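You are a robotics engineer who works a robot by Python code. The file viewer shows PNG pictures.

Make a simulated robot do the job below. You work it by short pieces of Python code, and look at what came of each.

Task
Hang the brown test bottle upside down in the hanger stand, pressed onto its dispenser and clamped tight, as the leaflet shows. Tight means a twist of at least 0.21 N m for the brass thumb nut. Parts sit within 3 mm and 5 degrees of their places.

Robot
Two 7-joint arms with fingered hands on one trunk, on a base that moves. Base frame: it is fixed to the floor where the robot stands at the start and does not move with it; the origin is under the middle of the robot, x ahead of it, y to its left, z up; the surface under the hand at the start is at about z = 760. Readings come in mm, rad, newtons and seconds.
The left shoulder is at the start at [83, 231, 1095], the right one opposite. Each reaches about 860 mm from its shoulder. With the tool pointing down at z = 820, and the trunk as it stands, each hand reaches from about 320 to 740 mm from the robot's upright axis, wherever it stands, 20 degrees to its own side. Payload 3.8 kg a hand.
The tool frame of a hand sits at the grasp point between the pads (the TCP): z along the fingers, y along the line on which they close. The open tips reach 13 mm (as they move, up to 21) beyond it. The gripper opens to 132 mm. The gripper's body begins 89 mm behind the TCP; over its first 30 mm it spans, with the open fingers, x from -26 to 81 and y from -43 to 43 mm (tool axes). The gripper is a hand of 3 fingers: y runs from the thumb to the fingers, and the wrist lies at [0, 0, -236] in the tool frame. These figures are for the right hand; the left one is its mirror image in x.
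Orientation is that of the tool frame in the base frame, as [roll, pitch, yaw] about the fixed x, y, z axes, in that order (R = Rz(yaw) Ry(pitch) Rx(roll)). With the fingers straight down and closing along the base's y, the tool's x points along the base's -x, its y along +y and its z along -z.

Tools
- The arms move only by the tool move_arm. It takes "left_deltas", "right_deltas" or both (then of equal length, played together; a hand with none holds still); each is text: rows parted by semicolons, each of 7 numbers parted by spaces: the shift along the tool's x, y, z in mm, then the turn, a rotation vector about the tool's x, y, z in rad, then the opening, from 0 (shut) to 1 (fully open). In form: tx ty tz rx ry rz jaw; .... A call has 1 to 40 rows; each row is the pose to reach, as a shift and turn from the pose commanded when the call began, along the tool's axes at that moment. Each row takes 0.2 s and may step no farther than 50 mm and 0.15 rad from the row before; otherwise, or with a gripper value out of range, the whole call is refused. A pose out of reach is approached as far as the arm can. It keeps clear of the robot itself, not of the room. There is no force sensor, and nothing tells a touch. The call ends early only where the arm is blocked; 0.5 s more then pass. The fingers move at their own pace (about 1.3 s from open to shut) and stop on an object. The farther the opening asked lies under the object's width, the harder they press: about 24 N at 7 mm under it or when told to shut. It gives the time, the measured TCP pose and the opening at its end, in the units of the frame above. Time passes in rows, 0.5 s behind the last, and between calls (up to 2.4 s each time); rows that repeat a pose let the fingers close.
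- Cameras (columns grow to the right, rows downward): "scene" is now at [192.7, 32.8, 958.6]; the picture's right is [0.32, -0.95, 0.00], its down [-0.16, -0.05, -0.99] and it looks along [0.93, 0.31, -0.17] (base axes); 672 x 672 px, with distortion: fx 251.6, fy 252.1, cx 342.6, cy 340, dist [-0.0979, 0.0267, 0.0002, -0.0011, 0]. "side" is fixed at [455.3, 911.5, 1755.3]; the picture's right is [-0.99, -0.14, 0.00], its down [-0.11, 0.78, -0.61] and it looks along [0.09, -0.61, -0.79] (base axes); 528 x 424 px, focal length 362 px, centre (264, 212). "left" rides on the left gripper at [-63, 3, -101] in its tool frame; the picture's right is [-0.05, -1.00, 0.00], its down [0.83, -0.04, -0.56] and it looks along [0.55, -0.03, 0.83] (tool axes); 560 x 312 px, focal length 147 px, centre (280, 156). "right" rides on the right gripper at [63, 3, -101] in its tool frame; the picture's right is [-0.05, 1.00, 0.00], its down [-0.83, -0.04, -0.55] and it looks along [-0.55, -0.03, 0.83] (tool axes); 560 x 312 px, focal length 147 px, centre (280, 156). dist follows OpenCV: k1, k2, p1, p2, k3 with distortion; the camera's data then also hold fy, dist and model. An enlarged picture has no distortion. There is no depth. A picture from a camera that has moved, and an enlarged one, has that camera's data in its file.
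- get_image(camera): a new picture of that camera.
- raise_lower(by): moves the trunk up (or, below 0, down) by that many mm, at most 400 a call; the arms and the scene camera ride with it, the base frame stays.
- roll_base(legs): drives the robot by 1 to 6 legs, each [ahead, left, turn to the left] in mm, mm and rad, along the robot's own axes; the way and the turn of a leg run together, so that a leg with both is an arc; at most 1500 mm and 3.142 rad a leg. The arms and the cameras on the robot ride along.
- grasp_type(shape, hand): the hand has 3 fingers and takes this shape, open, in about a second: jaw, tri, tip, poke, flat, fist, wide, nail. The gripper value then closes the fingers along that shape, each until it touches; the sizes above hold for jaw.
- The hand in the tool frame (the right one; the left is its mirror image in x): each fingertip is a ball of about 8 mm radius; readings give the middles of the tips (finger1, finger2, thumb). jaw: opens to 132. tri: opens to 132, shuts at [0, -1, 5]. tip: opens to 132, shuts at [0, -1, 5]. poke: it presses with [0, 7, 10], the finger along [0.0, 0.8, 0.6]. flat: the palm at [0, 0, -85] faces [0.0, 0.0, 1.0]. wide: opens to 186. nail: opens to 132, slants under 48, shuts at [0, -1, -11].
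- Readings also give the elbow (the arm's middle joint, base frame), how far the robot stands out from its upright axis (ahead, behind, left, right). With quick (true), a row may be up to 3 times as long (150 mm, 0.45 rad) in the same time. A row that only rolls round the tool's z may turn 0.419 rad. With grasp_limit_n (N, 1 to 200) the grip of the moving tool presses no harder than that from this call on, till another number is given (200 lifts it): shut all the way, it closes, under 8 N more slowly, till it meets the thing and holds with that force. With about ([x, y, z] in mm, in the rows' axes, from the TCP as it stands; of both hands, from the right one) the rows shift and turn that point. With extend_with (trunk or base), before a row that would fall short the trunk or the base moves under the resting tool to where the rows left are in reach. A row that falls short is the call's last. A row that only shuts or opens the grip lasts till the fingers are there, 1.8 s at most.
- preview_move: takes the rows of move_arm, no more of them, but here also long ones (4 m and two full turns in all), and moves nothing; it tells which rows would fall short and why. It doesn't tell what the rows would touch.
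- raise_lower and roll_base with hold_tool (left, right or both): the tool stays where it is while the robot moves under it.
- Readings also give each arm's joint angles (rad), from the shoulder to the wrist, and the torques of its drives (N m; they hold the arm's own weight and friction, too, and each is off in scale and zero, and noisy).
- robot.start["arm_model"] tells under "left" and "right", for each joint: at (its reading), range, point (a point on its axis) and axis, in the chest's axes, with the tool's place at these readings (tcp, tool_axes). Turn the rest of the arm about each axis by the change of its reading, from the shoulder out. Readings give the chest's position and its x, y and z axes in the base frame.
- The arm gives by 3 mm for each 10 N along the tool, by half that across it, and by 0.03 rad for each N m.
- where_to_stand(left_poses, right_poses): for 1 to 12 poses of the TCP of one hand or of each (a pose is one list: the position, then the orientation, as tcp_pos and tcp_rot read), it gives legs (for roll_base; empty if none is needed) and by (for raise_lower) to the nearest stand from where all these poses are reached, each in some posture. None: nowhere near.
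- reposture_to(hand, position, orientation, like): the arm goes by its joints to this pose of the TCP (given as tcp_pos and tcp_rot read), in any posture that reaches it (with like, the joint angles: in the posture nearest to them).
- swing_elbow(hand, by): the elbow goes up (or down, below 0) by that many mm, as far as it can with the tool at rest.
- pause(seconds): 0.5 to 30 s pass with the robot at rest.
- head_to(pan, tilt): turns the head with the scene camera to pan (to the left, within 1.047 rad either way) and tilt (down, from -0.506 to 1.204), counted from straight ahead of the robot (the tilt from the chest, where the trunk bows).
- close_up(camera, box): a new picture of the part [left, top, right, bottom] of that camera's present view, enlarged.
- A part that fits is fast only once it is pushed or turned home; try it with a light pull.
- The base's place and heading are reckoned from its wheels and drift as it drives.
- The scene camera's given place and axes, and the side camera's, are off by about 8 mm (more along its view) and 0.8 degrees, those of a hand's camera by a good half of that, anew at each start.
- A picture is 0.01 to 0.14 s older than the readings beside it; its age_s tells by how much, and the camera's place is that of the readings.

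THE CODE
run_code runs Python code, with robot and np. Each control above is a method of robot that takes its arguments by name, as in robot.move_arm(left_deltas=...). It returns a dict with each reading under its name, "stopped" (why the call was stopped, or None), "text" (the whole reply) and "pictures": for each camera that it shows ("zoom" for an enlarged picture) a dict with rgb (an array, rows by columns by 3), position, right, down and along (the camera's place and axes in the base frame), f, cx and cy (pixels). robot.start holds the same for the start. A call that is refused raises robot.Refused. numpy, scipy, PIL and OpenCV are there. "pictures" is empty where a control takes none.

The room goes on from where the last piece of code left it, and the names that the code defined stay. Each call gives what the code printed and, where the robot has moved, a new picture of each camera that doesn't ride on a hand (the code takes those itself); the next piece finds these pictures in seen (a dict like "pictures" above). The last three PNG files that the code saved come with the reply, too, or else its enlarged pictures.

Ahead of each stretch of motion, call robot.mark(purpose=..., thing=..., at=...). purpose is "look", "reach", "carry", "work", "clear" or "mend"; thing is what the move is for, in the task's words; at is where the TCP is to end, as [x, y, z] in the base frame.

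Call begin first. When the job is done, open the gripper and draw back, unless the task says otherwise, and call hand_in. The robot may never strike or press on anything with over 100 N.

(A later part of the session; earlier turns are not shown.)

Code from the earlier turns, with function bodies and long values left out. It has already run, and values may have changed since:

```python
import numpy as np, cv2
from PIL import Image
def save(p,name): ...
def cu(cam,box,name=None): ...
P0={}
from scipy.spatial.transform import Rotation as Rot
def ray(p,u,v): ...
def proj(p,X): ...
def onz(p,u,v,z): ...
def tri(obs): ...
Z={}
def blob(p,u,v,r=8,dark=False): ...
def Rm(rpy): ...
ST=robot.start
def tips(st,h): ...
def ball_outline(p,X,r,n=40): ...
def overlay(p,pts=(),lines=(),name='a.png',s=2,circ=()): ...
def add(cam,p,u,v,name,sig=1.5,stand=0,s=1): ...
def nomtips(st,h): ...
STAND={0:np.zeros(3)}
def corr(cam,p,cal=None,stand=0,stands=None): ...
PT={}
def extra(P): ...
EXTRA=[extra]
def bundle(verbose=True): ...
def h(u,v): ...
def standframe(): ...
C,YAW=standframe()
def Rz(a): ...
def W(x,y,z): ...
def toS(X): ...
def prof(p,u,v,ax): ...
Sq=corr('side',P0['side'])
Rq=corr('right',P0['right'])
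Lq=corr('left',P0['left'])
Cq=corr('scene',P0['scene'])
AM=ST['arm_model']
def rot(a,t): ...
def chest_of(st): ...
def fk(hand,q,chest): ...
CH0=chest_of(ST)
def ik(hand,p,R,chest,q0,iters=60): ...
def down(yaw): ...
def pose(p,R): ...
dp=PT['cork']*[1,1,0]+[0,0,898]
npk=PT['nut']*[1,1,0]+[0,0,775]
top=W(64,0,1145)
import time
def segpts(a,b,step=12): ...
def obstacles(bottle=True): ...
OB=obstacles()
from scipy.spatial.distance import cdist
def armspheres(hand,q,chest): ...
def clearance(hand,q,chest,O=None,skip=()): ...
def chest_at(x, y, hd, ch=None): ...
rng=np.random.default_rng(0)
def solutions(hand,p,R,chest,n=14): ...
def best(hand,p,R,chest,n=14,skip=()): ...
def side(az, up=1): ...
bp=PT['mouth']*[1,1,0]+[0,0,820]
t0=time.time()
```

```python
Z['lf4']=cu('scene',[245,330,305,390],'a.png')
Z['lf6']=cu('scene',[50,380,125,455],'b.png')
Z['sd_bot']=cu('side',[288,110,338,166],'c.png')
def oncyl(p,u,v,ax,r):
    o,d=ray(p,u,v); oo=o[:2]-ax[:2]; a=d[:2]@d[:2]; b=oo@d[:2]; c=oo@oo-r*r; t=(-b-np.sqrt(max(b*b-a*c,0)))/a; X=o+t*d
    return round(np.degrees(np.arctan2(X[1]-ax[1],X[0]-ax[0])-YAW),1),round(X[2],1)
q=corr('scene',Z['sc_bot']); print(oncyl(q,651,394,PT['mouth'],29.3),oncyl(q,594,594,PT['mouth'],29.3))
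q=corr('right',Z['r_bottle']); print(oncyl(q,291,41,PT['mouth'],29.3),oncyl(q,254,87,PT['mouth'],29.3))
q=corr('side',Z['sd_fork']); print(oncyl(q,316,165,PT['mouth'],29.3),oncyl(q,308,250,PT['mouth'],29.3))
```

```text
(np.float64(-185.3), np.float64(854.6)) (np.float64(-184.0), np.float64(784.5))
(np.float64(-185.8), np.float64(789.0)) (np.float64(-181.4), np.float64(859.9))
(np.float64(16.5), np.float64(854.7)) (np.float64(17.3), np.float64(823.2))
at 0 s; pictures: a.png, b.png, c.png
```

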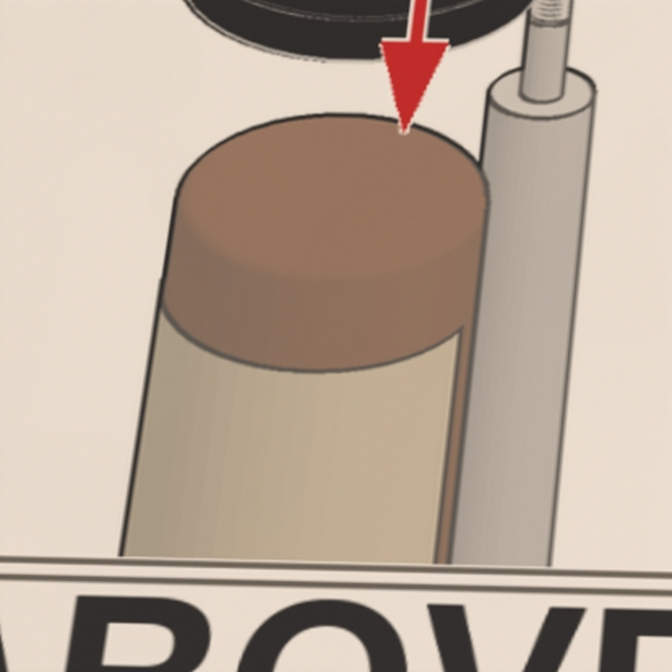

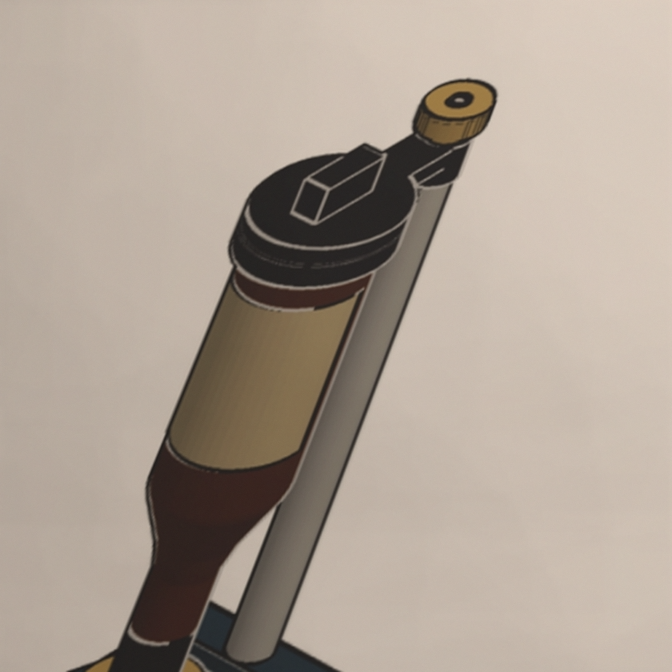

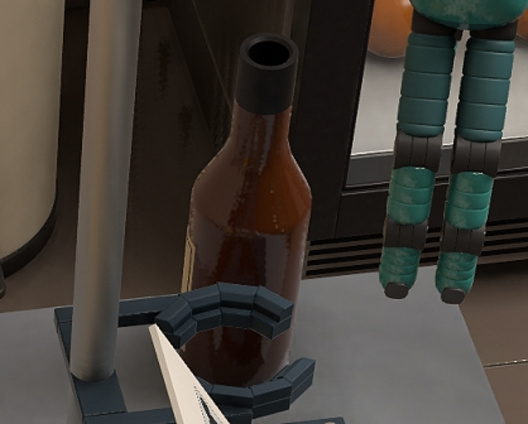

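```python
def camdown(hand,az):  # tool down, hand camera toward stand azimuth az
    c=Rz(YAW+np.radians(az))[:,0]; x=c if hand=='right' else -c; z=np.array([0,0,-1.]); return np.stack([x,np.cross(z,x),z],1)
platep=np.array([366.4,614.5,795.])
bp=PT['mouth']*[1,1,0]+[0,0,855]
for b in [(-427,123,-31.6),(-400,110,-31.6),(-400,110,-40)]:
    ch=chest_at(*b); print('BASE',b)
    for nm,hand,p,R,sk in [('dispL','left',dp,camdown('left',135),()),('pass','left',W(64,62,1080),camdown('left',135),()),('ring','left',W(0,0,934),camdown('left',135),()),('plate','left',platep,camdown('left',92),()),('plateTop','left',W(0,0,1185),camdown('left',0),('post',)),('botpickR','right',bp,side(46,-1),('bottle',)),('botplaceR','right',W(0,0,1050),side(50,1),('post','bottle'))]:
        ss=solutions(hand,p,R,ch,24); print('  ',nm,len(ss))
        ss=sorted(ss,key=lambda q:np.linalg.norm(q-ST[hand+'_joint angles']))[:3]
        for q in ss: print('       ',q.round(2),clearance(hand,q,ch,skip=sk),toS(fk(hand,q,ch)[2][3]).round())
r=robot.preview_move(left_deltas='-200 -60 0 0 0 0 0.5'); print({k:v for k,v in r.items() if k!='pictures'})
```

```text
12, 'leaf': 83, 'fork': 96, 'bottle': 100, 'self': 209} [ -16.  251. 1332.]
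        [ 2.95  0.93 -2.4   2.05 -0.81  0.92  2.36] {'post': 12, 'leaf': 83, 'fork': 96, 'bottle': 100, 'self': 209} [ -20.  248. 1335.]
        [ 1.82  1.03 -0.92  2.05 -1.42  1.83  2.79] {'post': 12, 'leaf': 9, 'fork': 96, 'bottle': 100, 'self': 209} [  95.  272. 1089.]
   plate 21
        [ 2.17  2.51 -2.14  1.63 -1.44  1.25  0.09] {'post': 341, 'leaf': 34, 'fork': 300, 'bottle': 390, 'self': 254} [-185.  595. 1122.]
        [ 1.92  2.43 -2.08  1.63 -1.27  1.09  0.06] {'post': 341, 'leaf': 34, 'fork': 298, 'bottle': 389, 'self': 261} [-169.  585. 1162.]
        [ 1.23  2.32 -1.78  1.65 -0.82  0.8  -0.15] {'post': 348, 'leaf': 32, 'fork': 298, 'bottle': 393, 'self': 272} [-121.  545. 1224.]
   plateTop 5
        [ 2.6   1.05 -1.25  1.53 -0.95  2.01  0.21] {'leaf': 175, 'fork': 301, 'bottle': 309, 'self': 254} [  30.  262. 1280.]
        [ 2.61  1.06 -1.27  1.53  2.2  -2.   -2.94] {'leaf': 176, 'fork': 301, 'bottle': 309, 'self': 255} [  29.  263. 1282.]
        [ 2.6   1.05 -1.25  1.53  2.19 -2.01 -2.94] {'leaf': 175, 'fork': 301, 'bottle': 309, 'self': 254} [  30.  262. 1280.]
   botpickR 22
        [ 1.16  1.18 -1.18  1.97  0.45  0.4  -0.97] {'post': 224, 'leaf': 282, 'fork': 148, 'self': 245} [-453. -428.  963.]
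        [ 1.25  1.2  -1.31  1.97  0.63  0.43 -1.13] {'post': 224, 'leaf': 282, 'fork': 148, 'self': 245} [-442. -432.  980.]
        [ 1.31  1.21 -1.39  1.97  0.73  0.46 -1.21] {'post': 224, 'leaf': 282, 'fork': 148, 'self': 245} [-435. -434.  991.]
   botplaceR 17
        [ 1.22  0.66 -0.55  2.2   1.23 -0.61  1.54] {'leaf': 189, 'fork': 110, 'self': 172} [-338. -351.  889.]
        [ 1.24  0.7  -0.59  2.2   1.23 -0.56  1.57] {'leaf': 189, 'fork': 110, 'self': 172} [-339. -360.  899.]
        [ 1.76  1.06 -1.26  2.22  2.69  0.14  0.39] {'leaf': 189, 'fork': 110, 'self': 172} [-337. -415. 1068.]
BASE (-400, 110, -31.6)
   dispL 16
        [ 2.44  1.05 -2.16  1.34 -0.97  1.23  1.87] {'post': 104, 'leaf': 114, 'fork': 154, 'bottle': 252, 'self': 256} [  92.  245. 1219.]
        [ 1.73  1.02 -0.89  1.34 -1.69  1.81  2.02] {'post': 112, 'leaf': -11, 'fork': 154, 'bottle': 252, 'self': 253} [ 122.  266. 1066.]
        [ 1.71  1.01 -0.84  1.34 -1.72  1.84  2.01] {'post': 112, 'leaf': -17, 'fork': 154, 'bottle': 252, 'self': 251} [ 121.  264. 1059.]
   pass 17
        [ 2.7   1.39 -1.69  1.92 -0.95  1.69  2.4 ] {'post': 31, 'leaf': 127, 'fork': 239, 'bottle': 261, 'self': 264} [  52.  356. 1265.]
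        [ 2.92  1.36 -1.97  1.92 -0.89  1.59  2.32] {'post': 31, 'leaf': 127, 'fork': 239, 'bottle': 261, 'self': 264} [  31.  358. 1293.]
        [ 2.82 -0.4   1.83  1.92  1.07  1.86  0.34] {'post': 31, 'leaf': 127, 'fork': 239, 'bottle': 253, 'self': 43} [-201.  -35. 1217.]
   ring 9
        [ 2.56  1.16 -1.82  2.17 -1.14  1.25  2.71] {'post': 12, 'leaf': 83, 'fork': 96, 'bottle': 100, 'self': 180} [  75.  278. 1252.]
        [ 2.27  1.17 -1.47  2.17 -1.24  1.45  2.8 ] {'post': 12, 'leaf': 83, 'fork': 96, 'bottle': 100, 'self': 180} [ 101.  280. 1197.]
        [ 2.57  1.15 -1.84  2.17  2.   -1.24 -0.43] {'post': 12, 'leaf': 83, 'fork': 96, 'bottle': 100, 'self': 180} [  73.  277. 1256.]
   plate 21
        [ 1.47  2.4  -1.95  1.69 -0.97  0.85 -0.11] {'post': 316, 'leaf': 32, 'fork': 274, 'bottle': 369, 'self': 265} [-130.  549. 1215.]
        [ 0.7   2.34 -1.58  1.7  -0.34  0.63 -0.52] {'post': 329, 'leaf': 29, 'fork': 281, 'bottle': 378, 'self': 273} [ -65.  495. 1254.]
        [ 0.48  2.34 -1.46  1.7  -0.13  0.61 -0.67] {'post': 334, 'leaf': 27, 'fork': 284, 'bottle': 382, 'self': 274} [ -47.  478. 1258.]
   plateTop 8
        [ 2.79  1.11 -1.49  1.63 -0.81  1.88  0.2 ] {'leaf': 181, 'fork': 287, 'bottle': 309, 'self': 258} [  33.  276. 1311.]
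        [ 2.64  1.09 -1.26  1.63 -0.88  1.98  0.29] {'leaf': 164, 'fork': 283, 'bottle': 309, 'self': 257} [  53.  262. 1287.]
        [ 2.59  1.08 -1.19  1.63 -0.9   2.01  0.31] {'leaf': 158, 'fork': 281, 'bottle': 309, 'self': 257} [  58.  256. 1279.]
   botpickR 17
        [ 1.    1.18 -1.04  2.07  0.29  0.33 -0.87] {'post': 224, 'leaf': 282, 'fork': 148, 'self': 219} [-456. -436.  945.]
        [ 0.97  1.17 -1.    2.07  0.19  0.33 -0.78] {'post': 224, 'leaf': 282, 'fork': 148, 'self': 219} [-460. -433.  938.]
        [ 1.3   1.25 -1.44  2.07  0.85  0.46 -1.38] {'post': 224, 'leaf': 282, 'fork': 148, 'self': 219} [-421. -450.  998.]
   botplaceR 18
        [ 0.97  0.07 -0.18  2.29  1.09 -1.24  1.29] {'leaf': 189, 'fork': 110, 'self': 111} [-300. -198.  790.]
        [ 0.94 -0.18 -0.05  2.29  1.02 -1.48  1.15] {'leaf': 189, 'fork': 110, 'self': 61} [-288. -121.  790.]
        [ 1.14  0.58 -0.49  2.3   1.13 -0.73  1.59] {'leaf': 189, 'fork': 110, 'self': 143} [-318. -344.  861.]
BASE (-400, 110, -40)
   dispL 20
        [ 1.61  1.29 -0.86  1.52 -1.59  1.76  2.09] {'post': 117, 'leaf': -2, 'fork': 154, 'bottle': 252, 'self': 274} [ 140.  277. 1078.]
        [ 1.47  1.18 -0.59  1.51 -1.73  1.91  2.07] {'post': 116, 'leaf': -30, 'fork': 154, 'bottle': 252, 'self': 267} [ 139.  265. 1039.]
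        [ 1.41  1.11 -0.45  1.51 -1.83  2.    2.05] {'post': 115, 'leaf': -44, 'fork': 154, 'bottle': 252, 'self': 261} [ 137.  255. 1016.]
   pass 21
        [ 2.54 -0.31  1.44  2.03  1.05  2.01  0.13] {'post': 31, 'leaf': 127, 'fork': 214, 'bottle': 190, 'self': 66} [-161.  -78. 1178.]
        [ 0.44  2.57  0.33  1.91 -0.59  1.44  2.07] {'post': 31, 'leaf': 127, 'fork': 239, 'bottle': 261, 'self': 248} [ -36.  344. 1331.]
        [ 0.44  2.57  0.33  1.91 -0.59  1.44  2.07] {'post': 31, 'leaf': 127, 'fork': 239, 'bottle': 261, 'self': 248} [ -36.  344. 1331.]
   ring 20
        [ 2.84  1.29 -2.19  2.29 -1.1   1.13  2.72] {'post': 12, 'leaf': 83, 'fork': 96, 'bottle': 100, 'self': 180} [  72.  266. 1286.]
        [ 2.97  1.22 -2.36  2.29  2.11 -1.03 -0.49] {'post': 12, 'leaf': 83, 'fork': 96, 'bottle': 100, 'self': 180} [  53.  259. 1311.]
        [ 2.17  1.38 -1.37  2.3   1.9  -1.5  -0.26] {'post': 12, 'leaf': 78, 'fork': 96, 'bottle': 100, 'self': 180} [ 124.  272. 1182.]
   plate 14
        [ 1.57  2.56 -2.16  1.64 -0.93  0.85 -0.23] {'post': 279, 'leaf': 29, 'fork': 242, 'bottle': 334, 'self': 250} [-122.  522. 1214.]
        [ 1.11  2.42 -2.07  1.66 -0.41  0.67 -0.57] {'post': 285, 'leaf': 27, 'fork': 244, 'bottle': 338, 'self': 265} [ -64.  482. 1248.]
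        [ 0.8   2.36 -1.94  1.66 -0.05  0.63 -0.82] {'post': 291, 'leaf': 25, 'fork': 247, 'bottle': 342, 'self': 271} [ -30.  456. 1254.]
   plateTop 10
        [ 2.91  1.29 -1.62  1.75 -0.77  1.88  0.26] {'leaf': 169, 'fork': 260, 'bottle': 309, 'self': 268} [  52.  272. 1309.]
        [ 2.66  1.27 -1.28  1.75 -0.83  2.    0.39] {'leaf': 147, 'fork': 255, 'bottle': 309, 'self': 268} [  78.  251. 1279.]
        [ 2.65  1.27 -1.26  1.75 -0.84  2.01  0.39] {'leaf': 146, 'fork': 255, 'bottle': 309, 'self': 268} [  79.  250. 1278.]
   botpickR 24
        [ 1.33  1.06 -1.35  1.95  0.48  0.4  -0.99] {'post': 224, 'leaf': 282, 'fork': 148, 'self': 219} [-451. -430.  964.]
        [ 1.35  1.06 -1.38  1.96  0.52  0.4  -1.03] {'post': 224, 'leaf': 282, 'fork': 148, 'self': 219} [-449. -431.  968.]
        [ 1.35  1.06 -1.38  1.96  0.52  0.4  -1.03] {'post': 224, 'leaf': 282, 'fork': 148, 'self': 219} [-449. -431.  968.]
   botplaceR 20
        [ 1.07  0.1  -0.34  2.16  1.16 -1.11  1.27] {'leaf': 189, 'fork': 110, 'self': 115} [-323. -223.  808.]
        [ 0.98 -0.27 -0.13  2.15  1.03 -1.48  1.07] {'leaf': 189, 'fork': 110, 'self': 41} [-305. -110.  803.]
        [ 1.21  0.41 -0.55  2.16  1.23 -0.77  1.43] {'leaf': 189, 'fork': 110, 'self': 143} [-336. -315.  855.]
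{'stopped': None, 'text': 'every row is in reach\nleft fingertips at the last pose, as now bent (base frame): [[510.0, 236.0, 1173.0], [486.0, 236.0, 1173.0], [498.0, 87.0, 1174.0]]', 'every row is in reach': '', 'left fingertips at the last pose, as now bent (base frame)': [[510.0, 236.0, 1173.0], [486.0, 236.0, 1173.0], [498.0, 87.0, 1174.0]]}
at 0 s; pictures: scene, side
```

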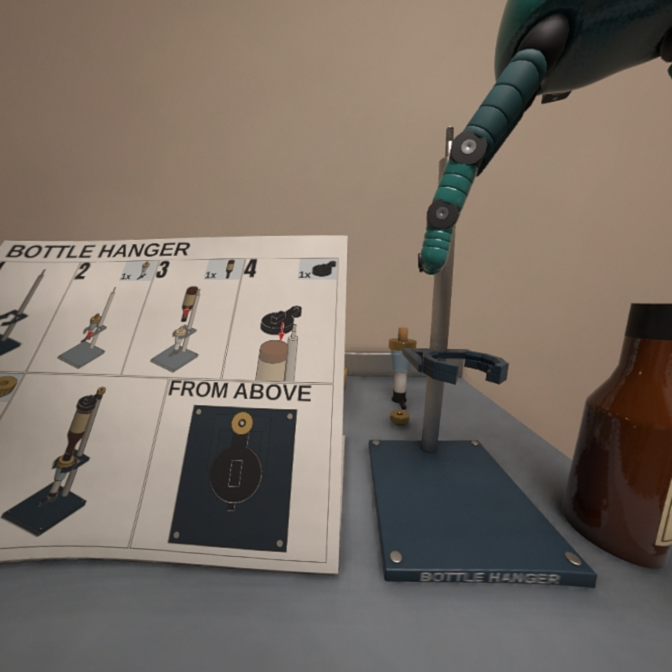

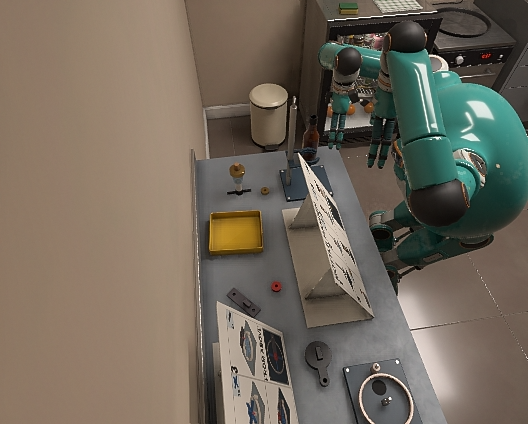

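```python
from scipy.interpolate import PchipInterpolator, CubicSpline
CUR=dict(ST); SK=0
def upd(r,show=True):
    global CUR
    CUR={**CUR,**{k:v for k,v in r.items() if k!='pictures'}}
    if show:
        print('stopped:',r['stopped'],'t',r.get('t'))
        for h in ('left','right'):
            p,R=tcp(h); print(h,'S',toS(p).round(1),'z',(Rz(YAW).T@R[:,2]).round(3).tolist(),'w',CUR[h+'_grip_width'],'q',CUR[h+'_joint angles'],'elb',toS(b2w(CUR[h+'_elbow'])).round())
    return r
def b2w(p): s=STAND.get(SK,np.zeros(3)); return Rz(s[2])@np.array(p,float)+[s[0],s[1],0]
def w2b(p): s=STAND.get(SK,np.zeros(3)); return Rz(-s[2])@(np.array(p,float)-[s[0],s[1],0])
def tcp(h,st=None):
    st=st or CUR; s=STAND.get(SK,np.zeros(3)); return b2w(st[h+'_tcp_pos']),Rz(s[2])@Rm(st[h+'_tcp_rot'])
def chestW():
    s=STAND.get(SK,np.zeros(3)); c=chest_of(CUR); return b2w(c[0]),Rz(s[2])@c[1]
def mark(purpose,thing,p): robot.mark(purpose=purpose,thing=thing,at=[round(float(x),1) for x in w2b(p)])
robot.mark(purpose='reach',thing='dispenser',at=[680,77,898])
r=upd(robot.roll_base(legs=[[28,0,-0.262]])); print(r['text'])
```

```text
stopped: None t 1.4
left S [ -33.5  146.3 1178. ] z [-0.0, -0.001, -1.0] w 132.0 q [2.751, 1.508, -1.264, 2.004, -0.667, 2.011, -0.236] elb [  30.  399. 1267.]
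right S [-106.7 -111.7  988.4] z [0.005, -0.002, -1.0] w 131.9 q [1.925, 0.712, -0.78, 2.053, 1.803, -2.009, 0.236] elb [-216. -357. 1090.]
t: 1.4
left_tcp_pos: [370.7, 134.6, 1178.0]
left_tcp_rot: [-3.141, 0.0, 2.885]
left_grip_width: 132.0
left_shape: jaw
left_fingertips: [[-12.0, 74.3, 4.6], [11.4, 73.7, 5.2], [1.0, -75.3, 3.9]]
left_joint angles: [2.751, 1.508, -1.264, 2.004, -0.667, 2.011, -0.236]
left_joint torques: [6.83, -2.78, 3.85, -3.13, -0.03, -0.06, -0.02]
left_elbow: [360.1, 394.6, 1266.8]
right_tcp_pos: [374.1, -133.6, 988.4]
right_tcp_rot: [3.141, 0.005, 2.885]
right_grip_width: 131.9
right_shape: jaw
right_fingertips: [[12.9, 74.1, 5.8], [-12.3, 74.2, 4.8], [0.5, -75.3, 4.5]]
right_joint angles: [1.925, 0.712, -0.78, 2.053, 1.803, -2.009, 0.236]
right_joint torques: [11.48, 2.95, 4.28, -1.29, -0.03, -0.12, 0.04]
right_elbow: [338.9, -400.1, 1089.5]
trunk travel left (down, up): [-375.0, 107.0]
robot x, y, heading: [26.8, -2.5, -0.255]
stands out: [465.0, 280.0, 537.0, 371.0]
chest position: [66.6, -12.9, 1075.0]
chest axes: [[0.8641, -0.2264, -0.4496], [0.2534, 0.9674, 0.0], [0.4349, -0.1139, 0.8932]]
head pan, tilt: [0.323, 0.171]
at 1 s; pictures: scene, side
```

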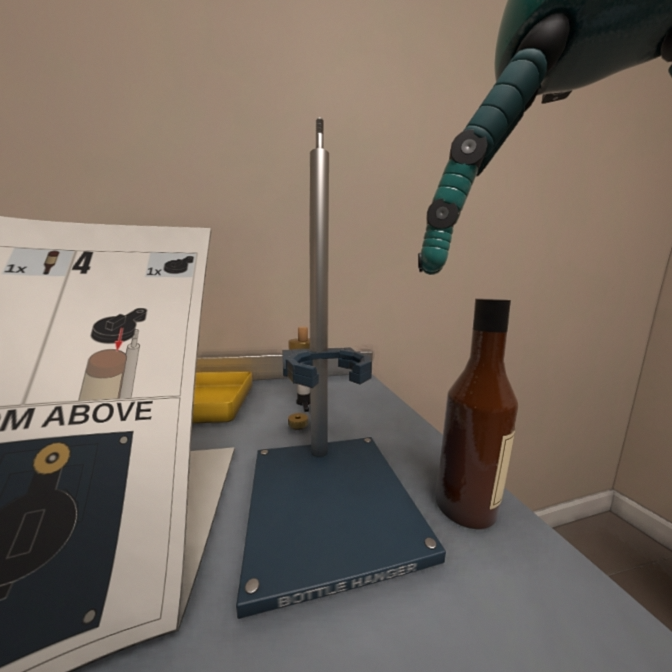

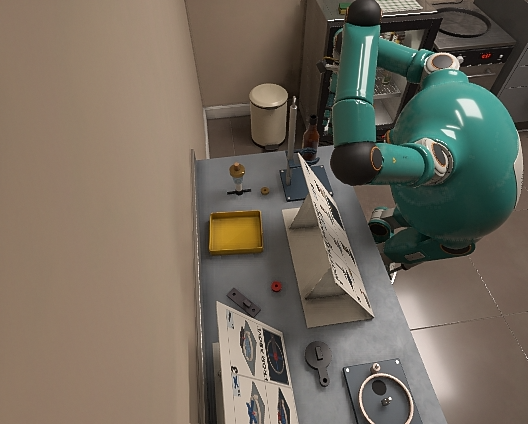

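```python
SK=1; STAND[1]=np.zeros(3)
def pic(cam): return robot.get_image(camera=cam)['pictures'][cam]
def cq(cam,p): return corr(cam,p,stand=SK)
def zoom_at(cam,X,mm,name=None,full=None,minpx=0):
    full=full or pic(cam); q=cq(cam,full); uv=proj(q,X)[0]; Hh,Ww=full['rgb'].shape[:2]
    d=(np.array(X)-q['position'])@q['along']; hv=max(mm*full['f']/d,minpx); hu=hv*Ww/Hh
    l=int(np.clip(uv[0]-hu,0,Ww-2*hu)); t=int(np.clip(uv[1]-hv,0,Hh-2*hv))
    return cu(cam,[l,t,int(l+2*hu),int(t+2*hv)],name)
def circle(c,r,n=48,R=np.eye(3)):
    t=np.linspace(0,2*np.pi,n); return np.array(c)+r*(np.outer(np.cos(t),R[:,0])+np.outer(np.sin(t),R[:,1]))
def rivet(cam,X,full=None):
    full=full or pic(cam); uv=proj(cq(cam,full),X)[0]; Hh,Ww=full['rgb'].shape[:2]
    if not(8<uv[0]<Ww-8 and 8<uv[1]<Hh-8): return None
    p=zoom_at(cam,X,22,full=full,minpx=Hh/12); q=cq(cam,p); im=cv2.GaussianBlur(p['rgb'].astype(np.float32),(0,0),1)
    m=np.zeros(im.shape[:2],np.uint8); cv2.fillPoly(m,[proj(q,circle(X,9)).round().astype(np.int32)],1)
    if m.sum()<10: return None
    g=im[...,0]; rb=im[...,0]-im[...,2]; bg=np.percentile(g[m>0],30)
    b=((g>bg+0.3*(g[m>0].max()-bg))&(rb>-4)).astype(np.uint8)
    n,lab,st,ce=cv2.connectedComponentsWithStats(b); exp=cv2.contourArea(proj(q,circle(X,4.5)).astype(np.float32))
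    c0=proj(q,X)[0]; bestc=None
    for i in range(1,n):
        if 0.4*exp<st[i,4]<1.8*exp and m[int(ce[i,1]),int(ce[i,0])]:
            ys,xs=np.nonzero(lab==i); hull=cv2.convexHull(np.stack([xs,ys],1).astype(np.int32)); M=cv2.moments(hull)
            bestc=(p,M['m10']/M['m00'],M['m01']/M['m00'],M['m00']/exp,np.array([M['m10']/M['m00'],M['m01']/M['m00']])-c0)
    return bestc
def addrivets(cam,keys=('FL','FR','BL','BR'),doadd=True):
    full=pic(cam)
    for k in keys:
        b=rivet(cam,PT[k],full)
        if b is None: print(cam,k,'none'); continue
        print(cam,k,round(b[3],2),b[4],'mm',(onz(cq(cam,b[0]),b[1],b[2],PT[k][2])-PT[k])[:2])
        if doadd: add(cam,b[0],b[1],b[2],k,1.0,stand=SK)
for c in ('scene','right','left'): addrivets(c)
Z['sc1_top']=zoom_at('scene',PT['stud']-[0,0,18],40,'a.png')
Z['sc1_mouth']=zoom_at('scene',PT['mouth']-[0,0,10],35,'b.png')
Z['l1']=pic('left'); Image.fromarray(Z['l1']['rgb']).resize((1120,624),Image.LANCZOS).save('c.png')
```

```text
scene FL 0.81 [-24.2   -6.81] mm [0.45 3.12]
scene FR 0.78 [-27.41 -11.84] mm [1.44 3.41]
scene BL 0.88 [-20.02  -1.43] mm [0.15 4.43]
scene BR 0.86 [-21.46  -3.34] mm [0.98 4.88]
right FL 0.8 [15.3  -5.76] mm [-0.05  4.17]
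right FR 0.79 [13.55 -0.78] mm [1.17 4.4 ]
right BL 0.9 [18.17 -3.9 ] mm [0.47 6.24]
right BR 0.88 [15.63 -0.58] mm [1.72 6.24]
left FL 0.82 [-6.16 -0.76] mm [1.03 3.06]
left FR 0.8 [-9.    0.54] mm [0.68 4.16]
left BL 0.8 [-6.53 -0.58] mm [0.76 2.7 ]
left BR none
at 1 s; pictures: a.png, b.png, c.png
```

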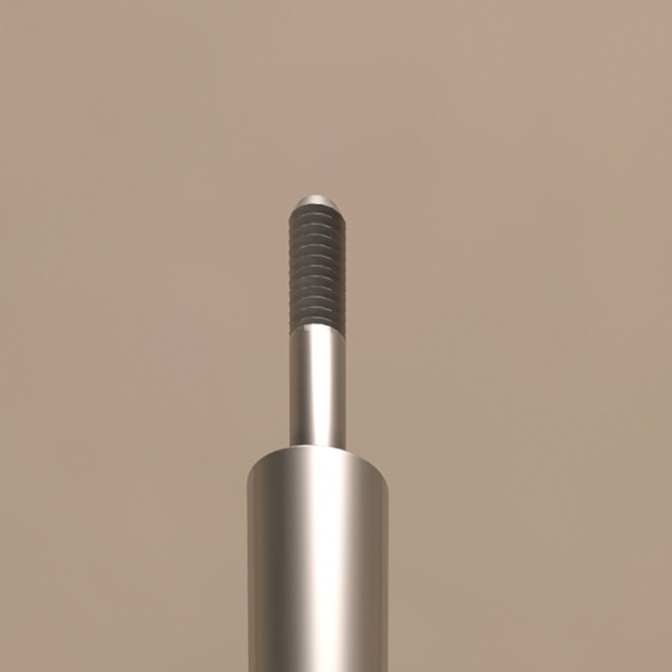

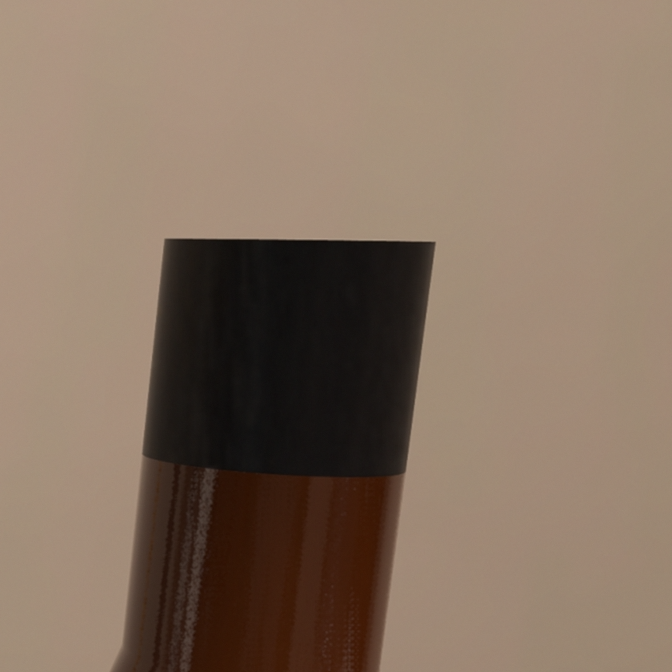

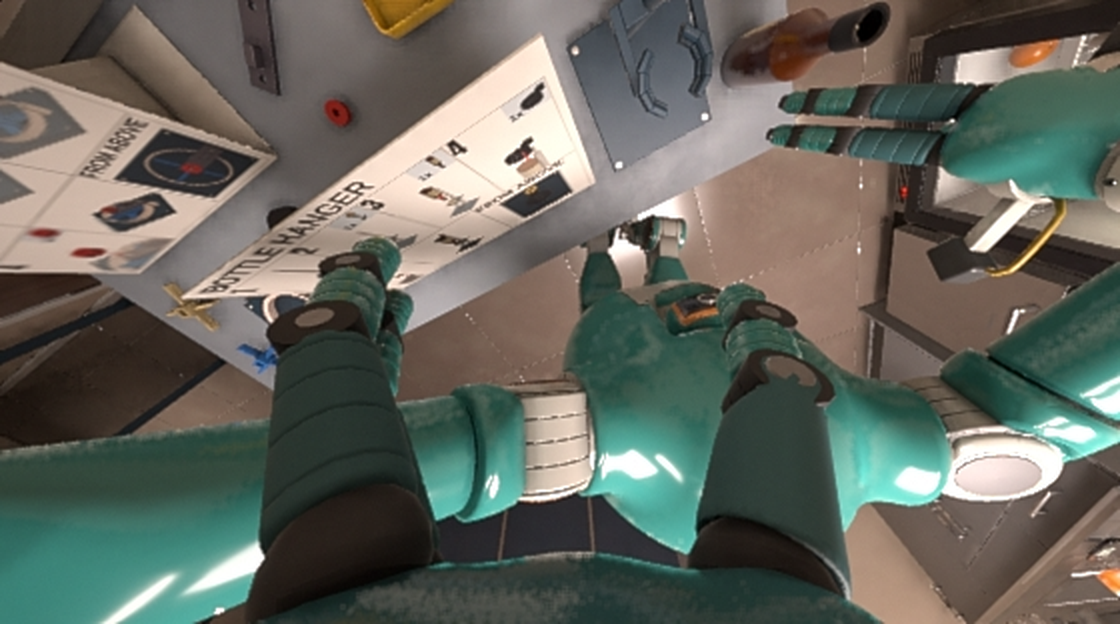

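```python
add('scene',Z['sc1_top'],317.5,204,'stud',2,stand=1)
add('scene',Z['sc1_top'],317.5,487,'shoulder',2,stand=1); add('side',Z['sd_top'],210.5,187,'shoulder',1.5)
add('scene',Z['sc1_mouth'],298,240,'mouth',2,stand=1)
add('left',Z['l1'],873,22,'mouth',2,stand=1,s=2)
def extra2(P):
    c=np.mean([P[k] for k in ('FL','FR','BL','BR')],0); ex=(P['BL']+P['BR']-P['FL']-P['FR']); ex/=np.linalg.norm(ex)
    return list((P['shoulder']-P['stud'])[:2]/0.15)+list((c+64*ex-P['stud'])[:2]/0.3)
EXTRA.append(extra2)
bundle(); C,YAW=standframe(); print(C,np.degrees(YAW))
def arc(r,z,a0,a1,n=5): return np.array([W(r*np.cos(a),r*np.sin(a),z) for a in np.radians(np.linspace(a0,a1,n))])
p=zoom_at('scene',W(0,0,900),55); Z['sc1_ring']=p
LL=[arc(r,z,s*30,s*150) for s in (1,-1) for r,z in ((23,901),(23,893),(38,901),(38,909))]
overlay(cq('scene',p),[W(0,0,901)],LL,'a.png',s=1)
p=zoom_at('left',W(0,0,900),55); Z['l1_ring']=p
overlay(cq('left',p),[W(0,0,901)],LL,'b.png',s=2)
p=zoom_at('right',PT['mouth']-[0,0,60],80,'c.png'); Z['r1_m']=p
```

```text
chi2 44.8284952174453 90
scene [-4.47 -4.58 12.73] [-0.    0.55 -0.72]
side [-2.72 -0.99 -1.75] [-0.08 -0.5   0.3 ]
left [-1.5   1.   -2.12] [ 0.04  0.01 -0.31]
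right [ 0.87  4.36 -2.25] [-0.37 -0.07 -0.03]
stand 1 [-0.89  0.4 ] -0.5302378648170057
BL [498.56  88.53 775.25] +- [1.   0.67 1.11]
BR [535.86 -37.91 775.31] +- [1.11 0.76 1.12]
FL [353.05  45.6  775.27] +- [0.62 0.53 1.12]
FR [390.3  -80.84 775.26] +- [0.74 0.71 1.12]
cork [679.64  76.56 904.91] +- [1.69 1.21 1.1 ]
mouth [ 442.02 -131.25  961.91] +- [0.87 0.88 0.55]
nut [586.63  66.94 778.  ] +- [1.39 0.9  1.19]
postfoot [505.82  21.86 773.84] +- [0.94 0.76 1.32]
shoulder [ 505.84   22.01 1107.49] +- [0.81 0.64 0.77]
stud [ 505.84   22.01 1142.31] +- [0.81 0.63 0.88]
[444.44   3.85 775.27] 16.430821697999146
at 1 s; pictures: a.png, b.png, c.png
```

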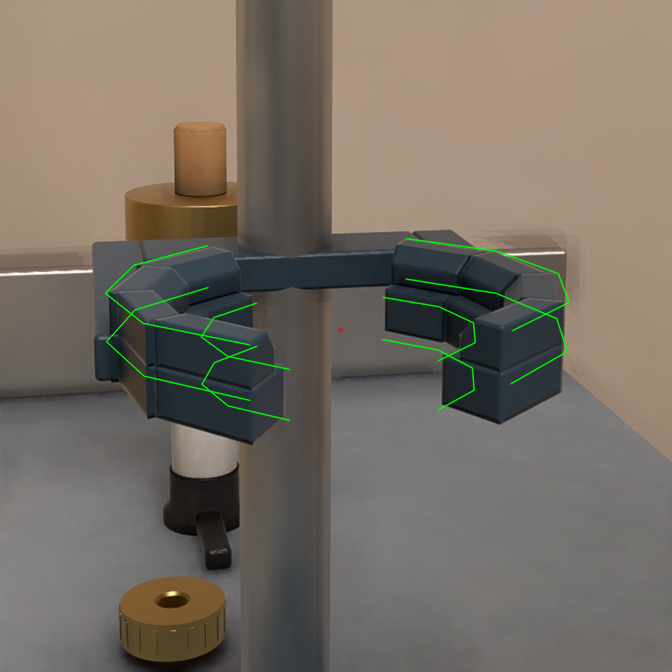

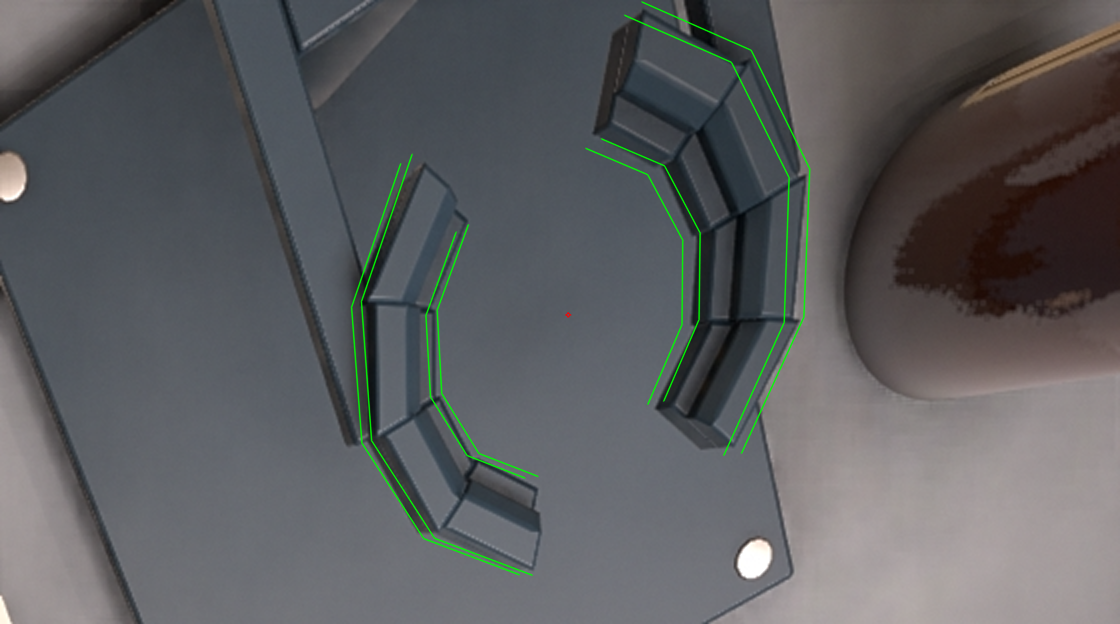

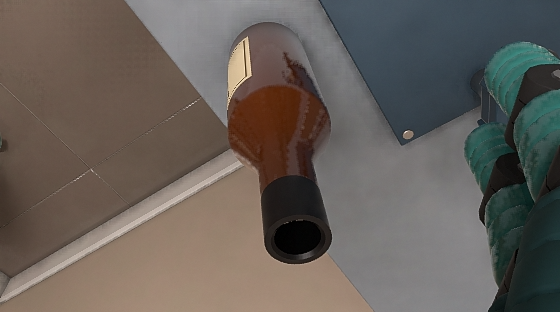

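```python
add('right',Z['r1_m'],298,239,'mouth',1.5,stand=1); add('scene',Z['sc1_ring'],200,126,'cork',2,stand=1); add('scene',Z['sc1_ring'],173,598,'nut',1.5,stand=1)
bundle(False); C,YAW=standframe(); OB=obstacles(); print(toS(PT['cork']),toS(PT['mouth']),toS(PT['nut']))
def spline(h,wps,start=None):
    p0,R0=start[:2] if start else tcp(h); j0=(start[2] if start else JAW[h])
    Ps=[p0]+[np.array(w[0],float) for w in wps]; Rs=[R0]+[w[1] for w in wps]; Js=[j0]+[w[2] for w in wps]
    seg=[Rot.from_matrix(a.T@b).as_rotvec() for a,b in zip(Rs[:-1],Rs[1:])]
    L=[max(np.linalg.norm(b-a)/45,np.linalg.norm(s[:2])/0.13,abs(s[2])/0.13,1e-3) for a,b,s in zip(Ps[:-1],Ps[1:],seg)]
    t=np.r_[0,np.cumsum(L)]; t/=t[-1]; fp=PchipInterpolator(t,np.array(Ps))
    def f(s):
        i=min(np.searchsorted(t,s,side='right')-1,len(seg)-1); a=(s-t[i])/(t[i+1]-t[i])
        return fp(s),Rs[i]@Rot.from_rotvec(seg[i]*a).as_matrix(),float(np.interp(s,t,Js))
    return f
def ease(u,a=.2):
    v=1/(1-a)
    return np.where(u<a,v*u*u/(2*a),np.where(u>1-a,1-v*(1-u)**2/(2*a),v*(u-a/2)))
def plan(vmax=42,wmax=0.14,nmin=1,**hands):
    F={h:spline(h,w) for h,w in hands.items()}
    for n in range(nmin,81):
        ss=ease(np.arange(n+1)/n) if n>3 else np.arange(n+1)/n; out={h:[F[h](min(s,1.)) for s in ss] for h in F}
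        if all(np.linalg.norm(b[0]-a[0])<=vmax and Rot.from_matrix(a[1].T@b[1]).magnitude()<=wmax for h in out for a,b in zip(out[h][:-1],out[h][1:])): return {h:out[h][1:] for h in out}
def rows(h,poses):
    p0,R0=tcp(h)
    return '; '.join(' '.join('%.2f'%x for x in R0.T@(p-p0))+' '+' '.join('%.4f'%x for x in Rot.from_matrix(R0.T@R).as_rotvec())+' %.3f'%j for p,R,j in poses)
JAW={'left':1.,'right':1.}
def prev(pl): 
    r=robot.preview_move(**{h+'_deltas':rows(h,pl[h]) for h in pl}); print(len(next(iter(pl.values()))),'rows:',r['text'].split('fingertips')[0][:900]); return r
def run(pl,show=True,**kw):
    r=robot.move_arm(**{h+'_deltas':rows(h,pl[h]) for h in pl},**kw)
    for h in pl: JAW[h]=pl[h][-1][2]
    upd(r,show); 
    for h in pl:
        p,R=tcp(h)
        if show: print('  err',h,Rz(YAW).T@(p-pl[h][-1][0]),np.degrees(Rot.from_matrix(R@pl[h][-1][1].T).as_rotvec()@Rz(YAW)))
    return r
def handspheres(h,p,R,jaw):
    sx=1 if h=='right' else -1; w=8+66*jaw; S=[]
    for x,s in ((12,1),(-12,1),(0,-1)):
        for t in np.linspace(0,1,9): S.append([x,s*((1-t)*w+t*30+12*np.sin(np.pi*t)),5-100*t,9+2*t])
    for z in (-110,-135): S+=[[0,y,z,28] for y in(-17,0,17)]
    S+=[[0,0,z,42] for z in(-170,-200,-236)]+[[63*sx,y,-108,20] for y in(-8,12)]+[[45*sx,0,-130,22],[-30*sx,0,-155,16]]
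    S=np.array(S); return p+S[:,:3]@R.T,S[:,3]
def check(pl,skip=(),O=None):
    O=O or OB
    for h in pl:
        m={}
        for i,(p,R,j) in enumerate(pl[h]):
            X,r=handspheres(h,p,R,j); d={k:(cdist(X,Pn)-r[:,None]).min()-rr for k,(Pn,rr) in O.items() if k not in skip}
            Xs=np.array([toS(x) for x in X]); q=np.stack([np.clip(Xs[:,0],-168,395),np.clip(Xs[:,1],-188,1048),np.clip(Xs[:,2],720,761)],1)
            d['table']=(np.linalg.norm(Xs-q,axis=1)-r).min()
            for k,v in d.items():
                if k not in m or v<m[k][0]: m[k]=(round(float(v)),i)
        print(h,m)
RD=camdown('left',120)
ck=PT['cork']*[1,1,0]-RD[:,1]*2.0
A1=46; RB=side(A1,-1); bp=PT['mouth']*[1,1,0]+[0,0,856]
pl=plan(left=[(W(100,115,1150),camdown('left',35),.7),(W(215,35,1060),camdown('left',100),.42),(ck+[0,0,945],RD,.35)],
        right=[(bp-RB[:,2]*105+[0,0,4],RB,.78)])
p0,R0=tcp('right'); Rmid=R0@Rot.from_rotvec(Rot.from_matrix(R0.T@RB).as_rotvec()*.5).as_matrix()
pl=plan(left=[(W(100,115,1150),camdown('left',35),.7),(W(215,35,1060),camdown('left',100),.42),(ck+[0,0,945],RD,.35)],
        right=[(W(-135,-185,935),Rmid,.8),(bp-RB[:,2]*105+[0,0,2],RB,.78)])
check(pl); prev(pl)
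```

```text
[246.14   2.96 904.93] [ -40.64 -128.71  961.97] [154.33  19.97 778.12]
left {'post': (53, 7), 'leaf': (93, 14), 'fork': (131, 23), 'bottle': (239, 23), 'table': (170, 23)}
right {'post': (119, 0), 'leaf': (177, 0), 'fork': (72, 0), 'bottle': (37, 5), 'table': (76, 23)}
24 rows: right hand would fall short: row 9, 10, 11, 12, 13, 14, 15, 16, 17, 18, 19, 20, 21, 22, 23, 24 (row 9: joint 4, 6 at its end (1 is at the shoulder); short by 9.0 mm and 0.105 rad; another posture of the arm reaches the last pose; with extend_with the robot looks for a place from which the rows are in reach)
left
at 1 s; pictures: scene, side
```

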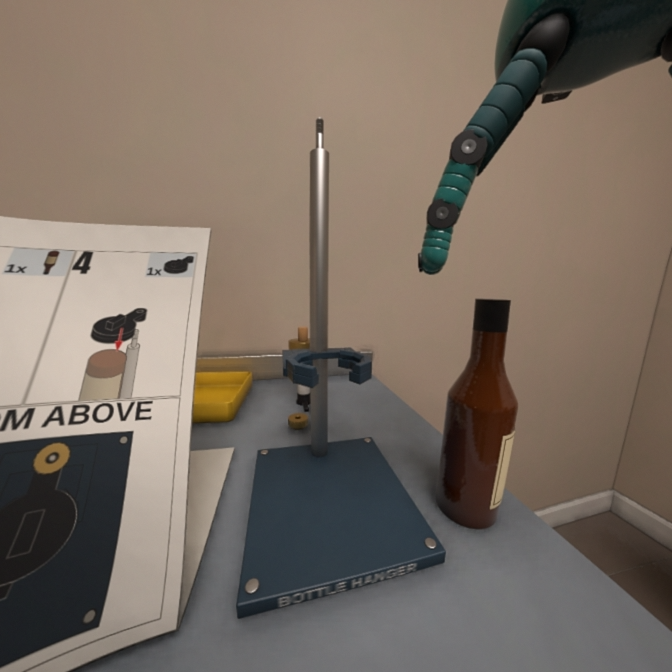

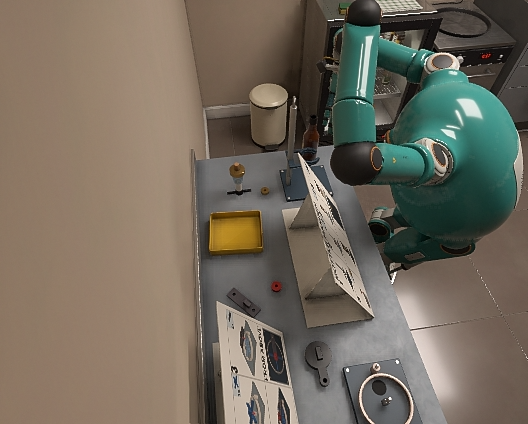

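```python
def swing(az,ang,R):  # tilt tool z from down toward stand azimuth az
    d=Rz(YAW+np.radians(az))[:,0]; a=np.cross([0,0,-1.],d); return rot(a,np.radians(ang))@R
def follow(h,poses,q0=None,ch=None,every=3,skip=(),quiet=False):
    q=np.array(q0 if q0 is not None else CUR[h+'_joint angles']); ch=ch or chestW(); okall=True
    for i,(p,R,j) in enumerate(poses):
        q,ok=ik(h,p,R,ch,q); okall&=ok
        if not quiet and (i%every==0 or i==len(poses)-1 or not ok): print(i,ok,q.round(2),toS(fk(h,q,ch)[2][3]).round(),clearance(h,q,ch,skip=skip))
    return q,okall
Rmid=swing(70,45,camdown('right',195))
pl=plan(left=[(W(100,115,1150),camdown('left',35),.7),(W(215,35,1060),camdown('left',100),.42),(ck+[0,0,945],RD,.35)],
        right=[(W(-125,-195,930),Rmid,.8),(bp-RB[:,2]*105+[0,0,2],RB,.78)])
check(pl); prev(pl); follow('right',pl['right']); follow('left',pl['left'])
```

```text
left {'post': (53, 7), 'leaf': (93, 14), 'fork': (131, 23), 'bottle': (239, 23), 'table': (170, 23)}
right {'post': (119, 0), 'leaf': (177, 0), 'fork': (72, 0), 'bottle': (37, 5), 'table': (76, 23)}
24 rows: every row is in reach
left 
0 True [ 1.92  0.72 -0.77  2.07  1.8  -2.    0.23] [-221. -361. 1091.] {'post': 158, 'leaf': 250, 'fork': 175, 'bottle': 102, 'self': 144}
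3 True [ 1.78  0.83 -0.66  2.17  1.76 -1.92  0.02] [-257. -392. 1064.] {'post': 188, 'leaf': 278, 'fork': 184, 'bottle': 99, 'self': 152}
6 True [ 1.47  1.   -0.42  2.24  1.75 -1.74 -0.45] [-339. -430. 1011.] {'post': 240, 'leaf': 327, 'fork': 207, 'bottle': 106, 'self': 176}
9 True [ 1.14  1.04 -0.2   2.18  1.83 -1.6  -0.99] [-405. -433.  957.] {'post': 280, 'leaf': 363, 'fork': 227, 'bottle': 117, 'self': 206}
12 True [ 0.89  0.98 -0.05  2.18  1.82 -1.49 -1.39] [-450. -414.  906.] {'post': 302, 'leaf': 377, 'fork': 233, 'bottle': 124, 'self': 218}
15 True [ 0.62  0.84  0.1   2.23  1.74 -1.32 -1.77] [-503. -371.  849.] {'post': 318, 'leaf': 380, 'fork': 237, 'bottle': 133, 'self': 217}
18 True [ 0.44  0.63  0.16  2.18  1.77 -1.22 -2.26] [-535. -306.  800.] {'post': 327, 'leaf': 378, 'fork': 241, 'bottle': 143, 'self': 202}
21 True [ 0.38  0.48  0.18  2.07  1.87 -1.23 -2.65] [-537. -258.  773.] {'post': 329, 'leaf': 373, 'fork': 245, 'bottle': 144, 'self': 177}
23 True [ 0.37  0.45  0.18  2.04  1.89 -1.24 -2.73] [-535. -249.  769.] {'post': 329, 'leaf': 372, 'fork': 246, 'bottle': 144, 'self': 172}
0 True [ 2.75  1.5  -1.27  2.   -0.67  2.01 -0.22] [  31.  396. 1267.] {'post': 179, 'leaf': 165, 'fork': 289, 'bottle': 371, 'self': 230}
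3 True [ 2.78  1.51 -1.36  1.95 -0.73  2.01 -0.11] [  29.  399. 1267.] {'post': 166, 'leaf': 165, 'fork': 290, 'bottle': 369, 'self': 249}
6 True [ 2.76  1.51 -1.46  1.85 -0.84  2.    0.14] [  34.  395. 1264.] {'post': 144, 'leaf': 161, 'fork': 289, 'bottle': 363, 'self': 283}
9 True [ 2.73  1.48 -1.55  1.74 -0.94  1.96  0.41] [  40.  385. 1262.] {'post': 125, 'leaf': 158, 'fork': 289, 'bottle': 356, 'self': 283}
12 True [ 2.69  1.42 -1.64  1.62 -1.01  1.9   0.7 ] [  48.  365. 1262.] {'post': 113, 'leaf': 155, 'fork': 288, 'bottle': 349, 'self': 280}
15 True [ 2.63  1.32 -1.72  1.48 -1.06  1.81  1.01] [  60.  332. 1261.] {'post': 103, 'leaf': 150, 'fork': 283, 'bottle': 332, 'self': 275}
18 True [ 2.54  1.21 -1.79  1.34 -1.08  1.68  1.33] [  73.  294. 1249.] {'post': 107, 'leaf': 139, 'fork': 253, 'bottle': 310, 'self': 268}
21 True [ 2.39  1.12 -1.86  1.3  -1.1   1.48  1.59] [  91.  266. 1216.] {'post': 120, 'leaf': 113, 'fork': 194, 'bottle': 273, 'self': 262}
23 True [ 2.36  1.1  -1.87  1.28 -1.11  1.44  1.64] [  94.  259. 1207.] {'post': 114, 'leaf': 106, 'fork': 183, 'bottle': 267, 'self': 260}
at 1 s; pictures: scene, side
```

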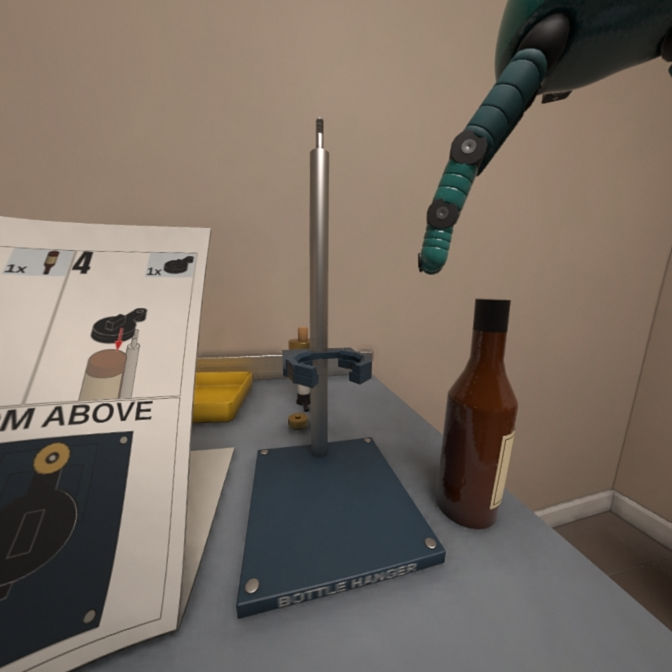

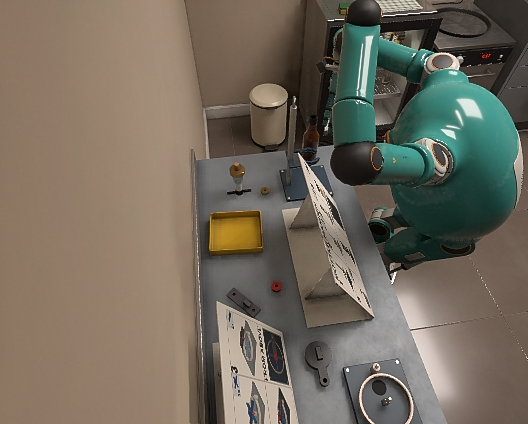

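```python
pl=plan(left=[(W(100,115,1155),camdown('left',35),.7),(W(215,35,1085),camdown('left',100),.42),(ck+[0,0,995],RD,.35)],
        right=[(W(-125,-195,930),Rmid,.8),(bp-RB[:,2]*105+[0,0,2],RB,.78)])
check(pl); r=prev(pl)
if 'every row' in r['text']:
    mark('reach','dispenser',ck+[0,0,995]); r=run(pl)
    print(CUR['left_fingertips'],CUR['right_fingertips'],CUR['chest position'])
    print(clearance('left',CUR['left_joint angles'],chestW()))
    Z['l2']=pic('left'); Image.fromarray(Z['l2']['rgb']).resize((1120,624),Image.LANCZOS).save('a.png')
    Z['r2']=pic('right'); Image.fromarray(Z['r2']['rgb']).resize((1120,624),Image.LANCZOS).save('b.png')
    Z['l2c']=zoom_at('left',PT['cork']-[0,0,30],75,'c.png')
```

```text
left {'post': (54, 7), 'leaf': (103, 13), 'fork': (152, 23), 'bottle': (249, 23), 'table': (220, 23)}
right {'post': (119, 0), 'leaf': (177, 0), 'fork': (72, 0), 'bottle': (37, 5), 'table': (76, 23)}
24 rows: every row is in reach
left 
stopped: None t 6.5
left S [249.2   3.9 993.1] z [-0.0, -0.005, -1.0] w 45.0 q [2.405, 1.103, -1.82, 1.213, -1.098, 1.555, 1.618] elb [  92.  255. 1220.]
right S [-112.8 -204.9  855.5] z [0.695, 0.719, -0.001] w 102.8 q [0.353, 0.63, 0.051, 2.033, 2.033, -1.051, -2.815] elb [-559. -295.  799.]
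  err left [ 1.3  -0.03 -1.9 ] [-0.27  0.01  0.35]
  err right [ 0.76 -0.69 -2.5 ] [-0.03  0.03  0.  ]
[[-11.9, 31.4, 6.1], [12.1, 30.9, 6.4], [0.5, -32.1, 4.1]] [[12.3, 59.5, 4.6], [-11.7, 59.8, 5.6], [-0.5, -61.8, 4.1]] [68.2, -13.3, 1075.4]
{'post': 132, 'leaf': 116, 'fork': 220, 'bottle': 290, 'self': 260}
at 7 s; pictures: scene, side, a.png, b.png, c.png
```

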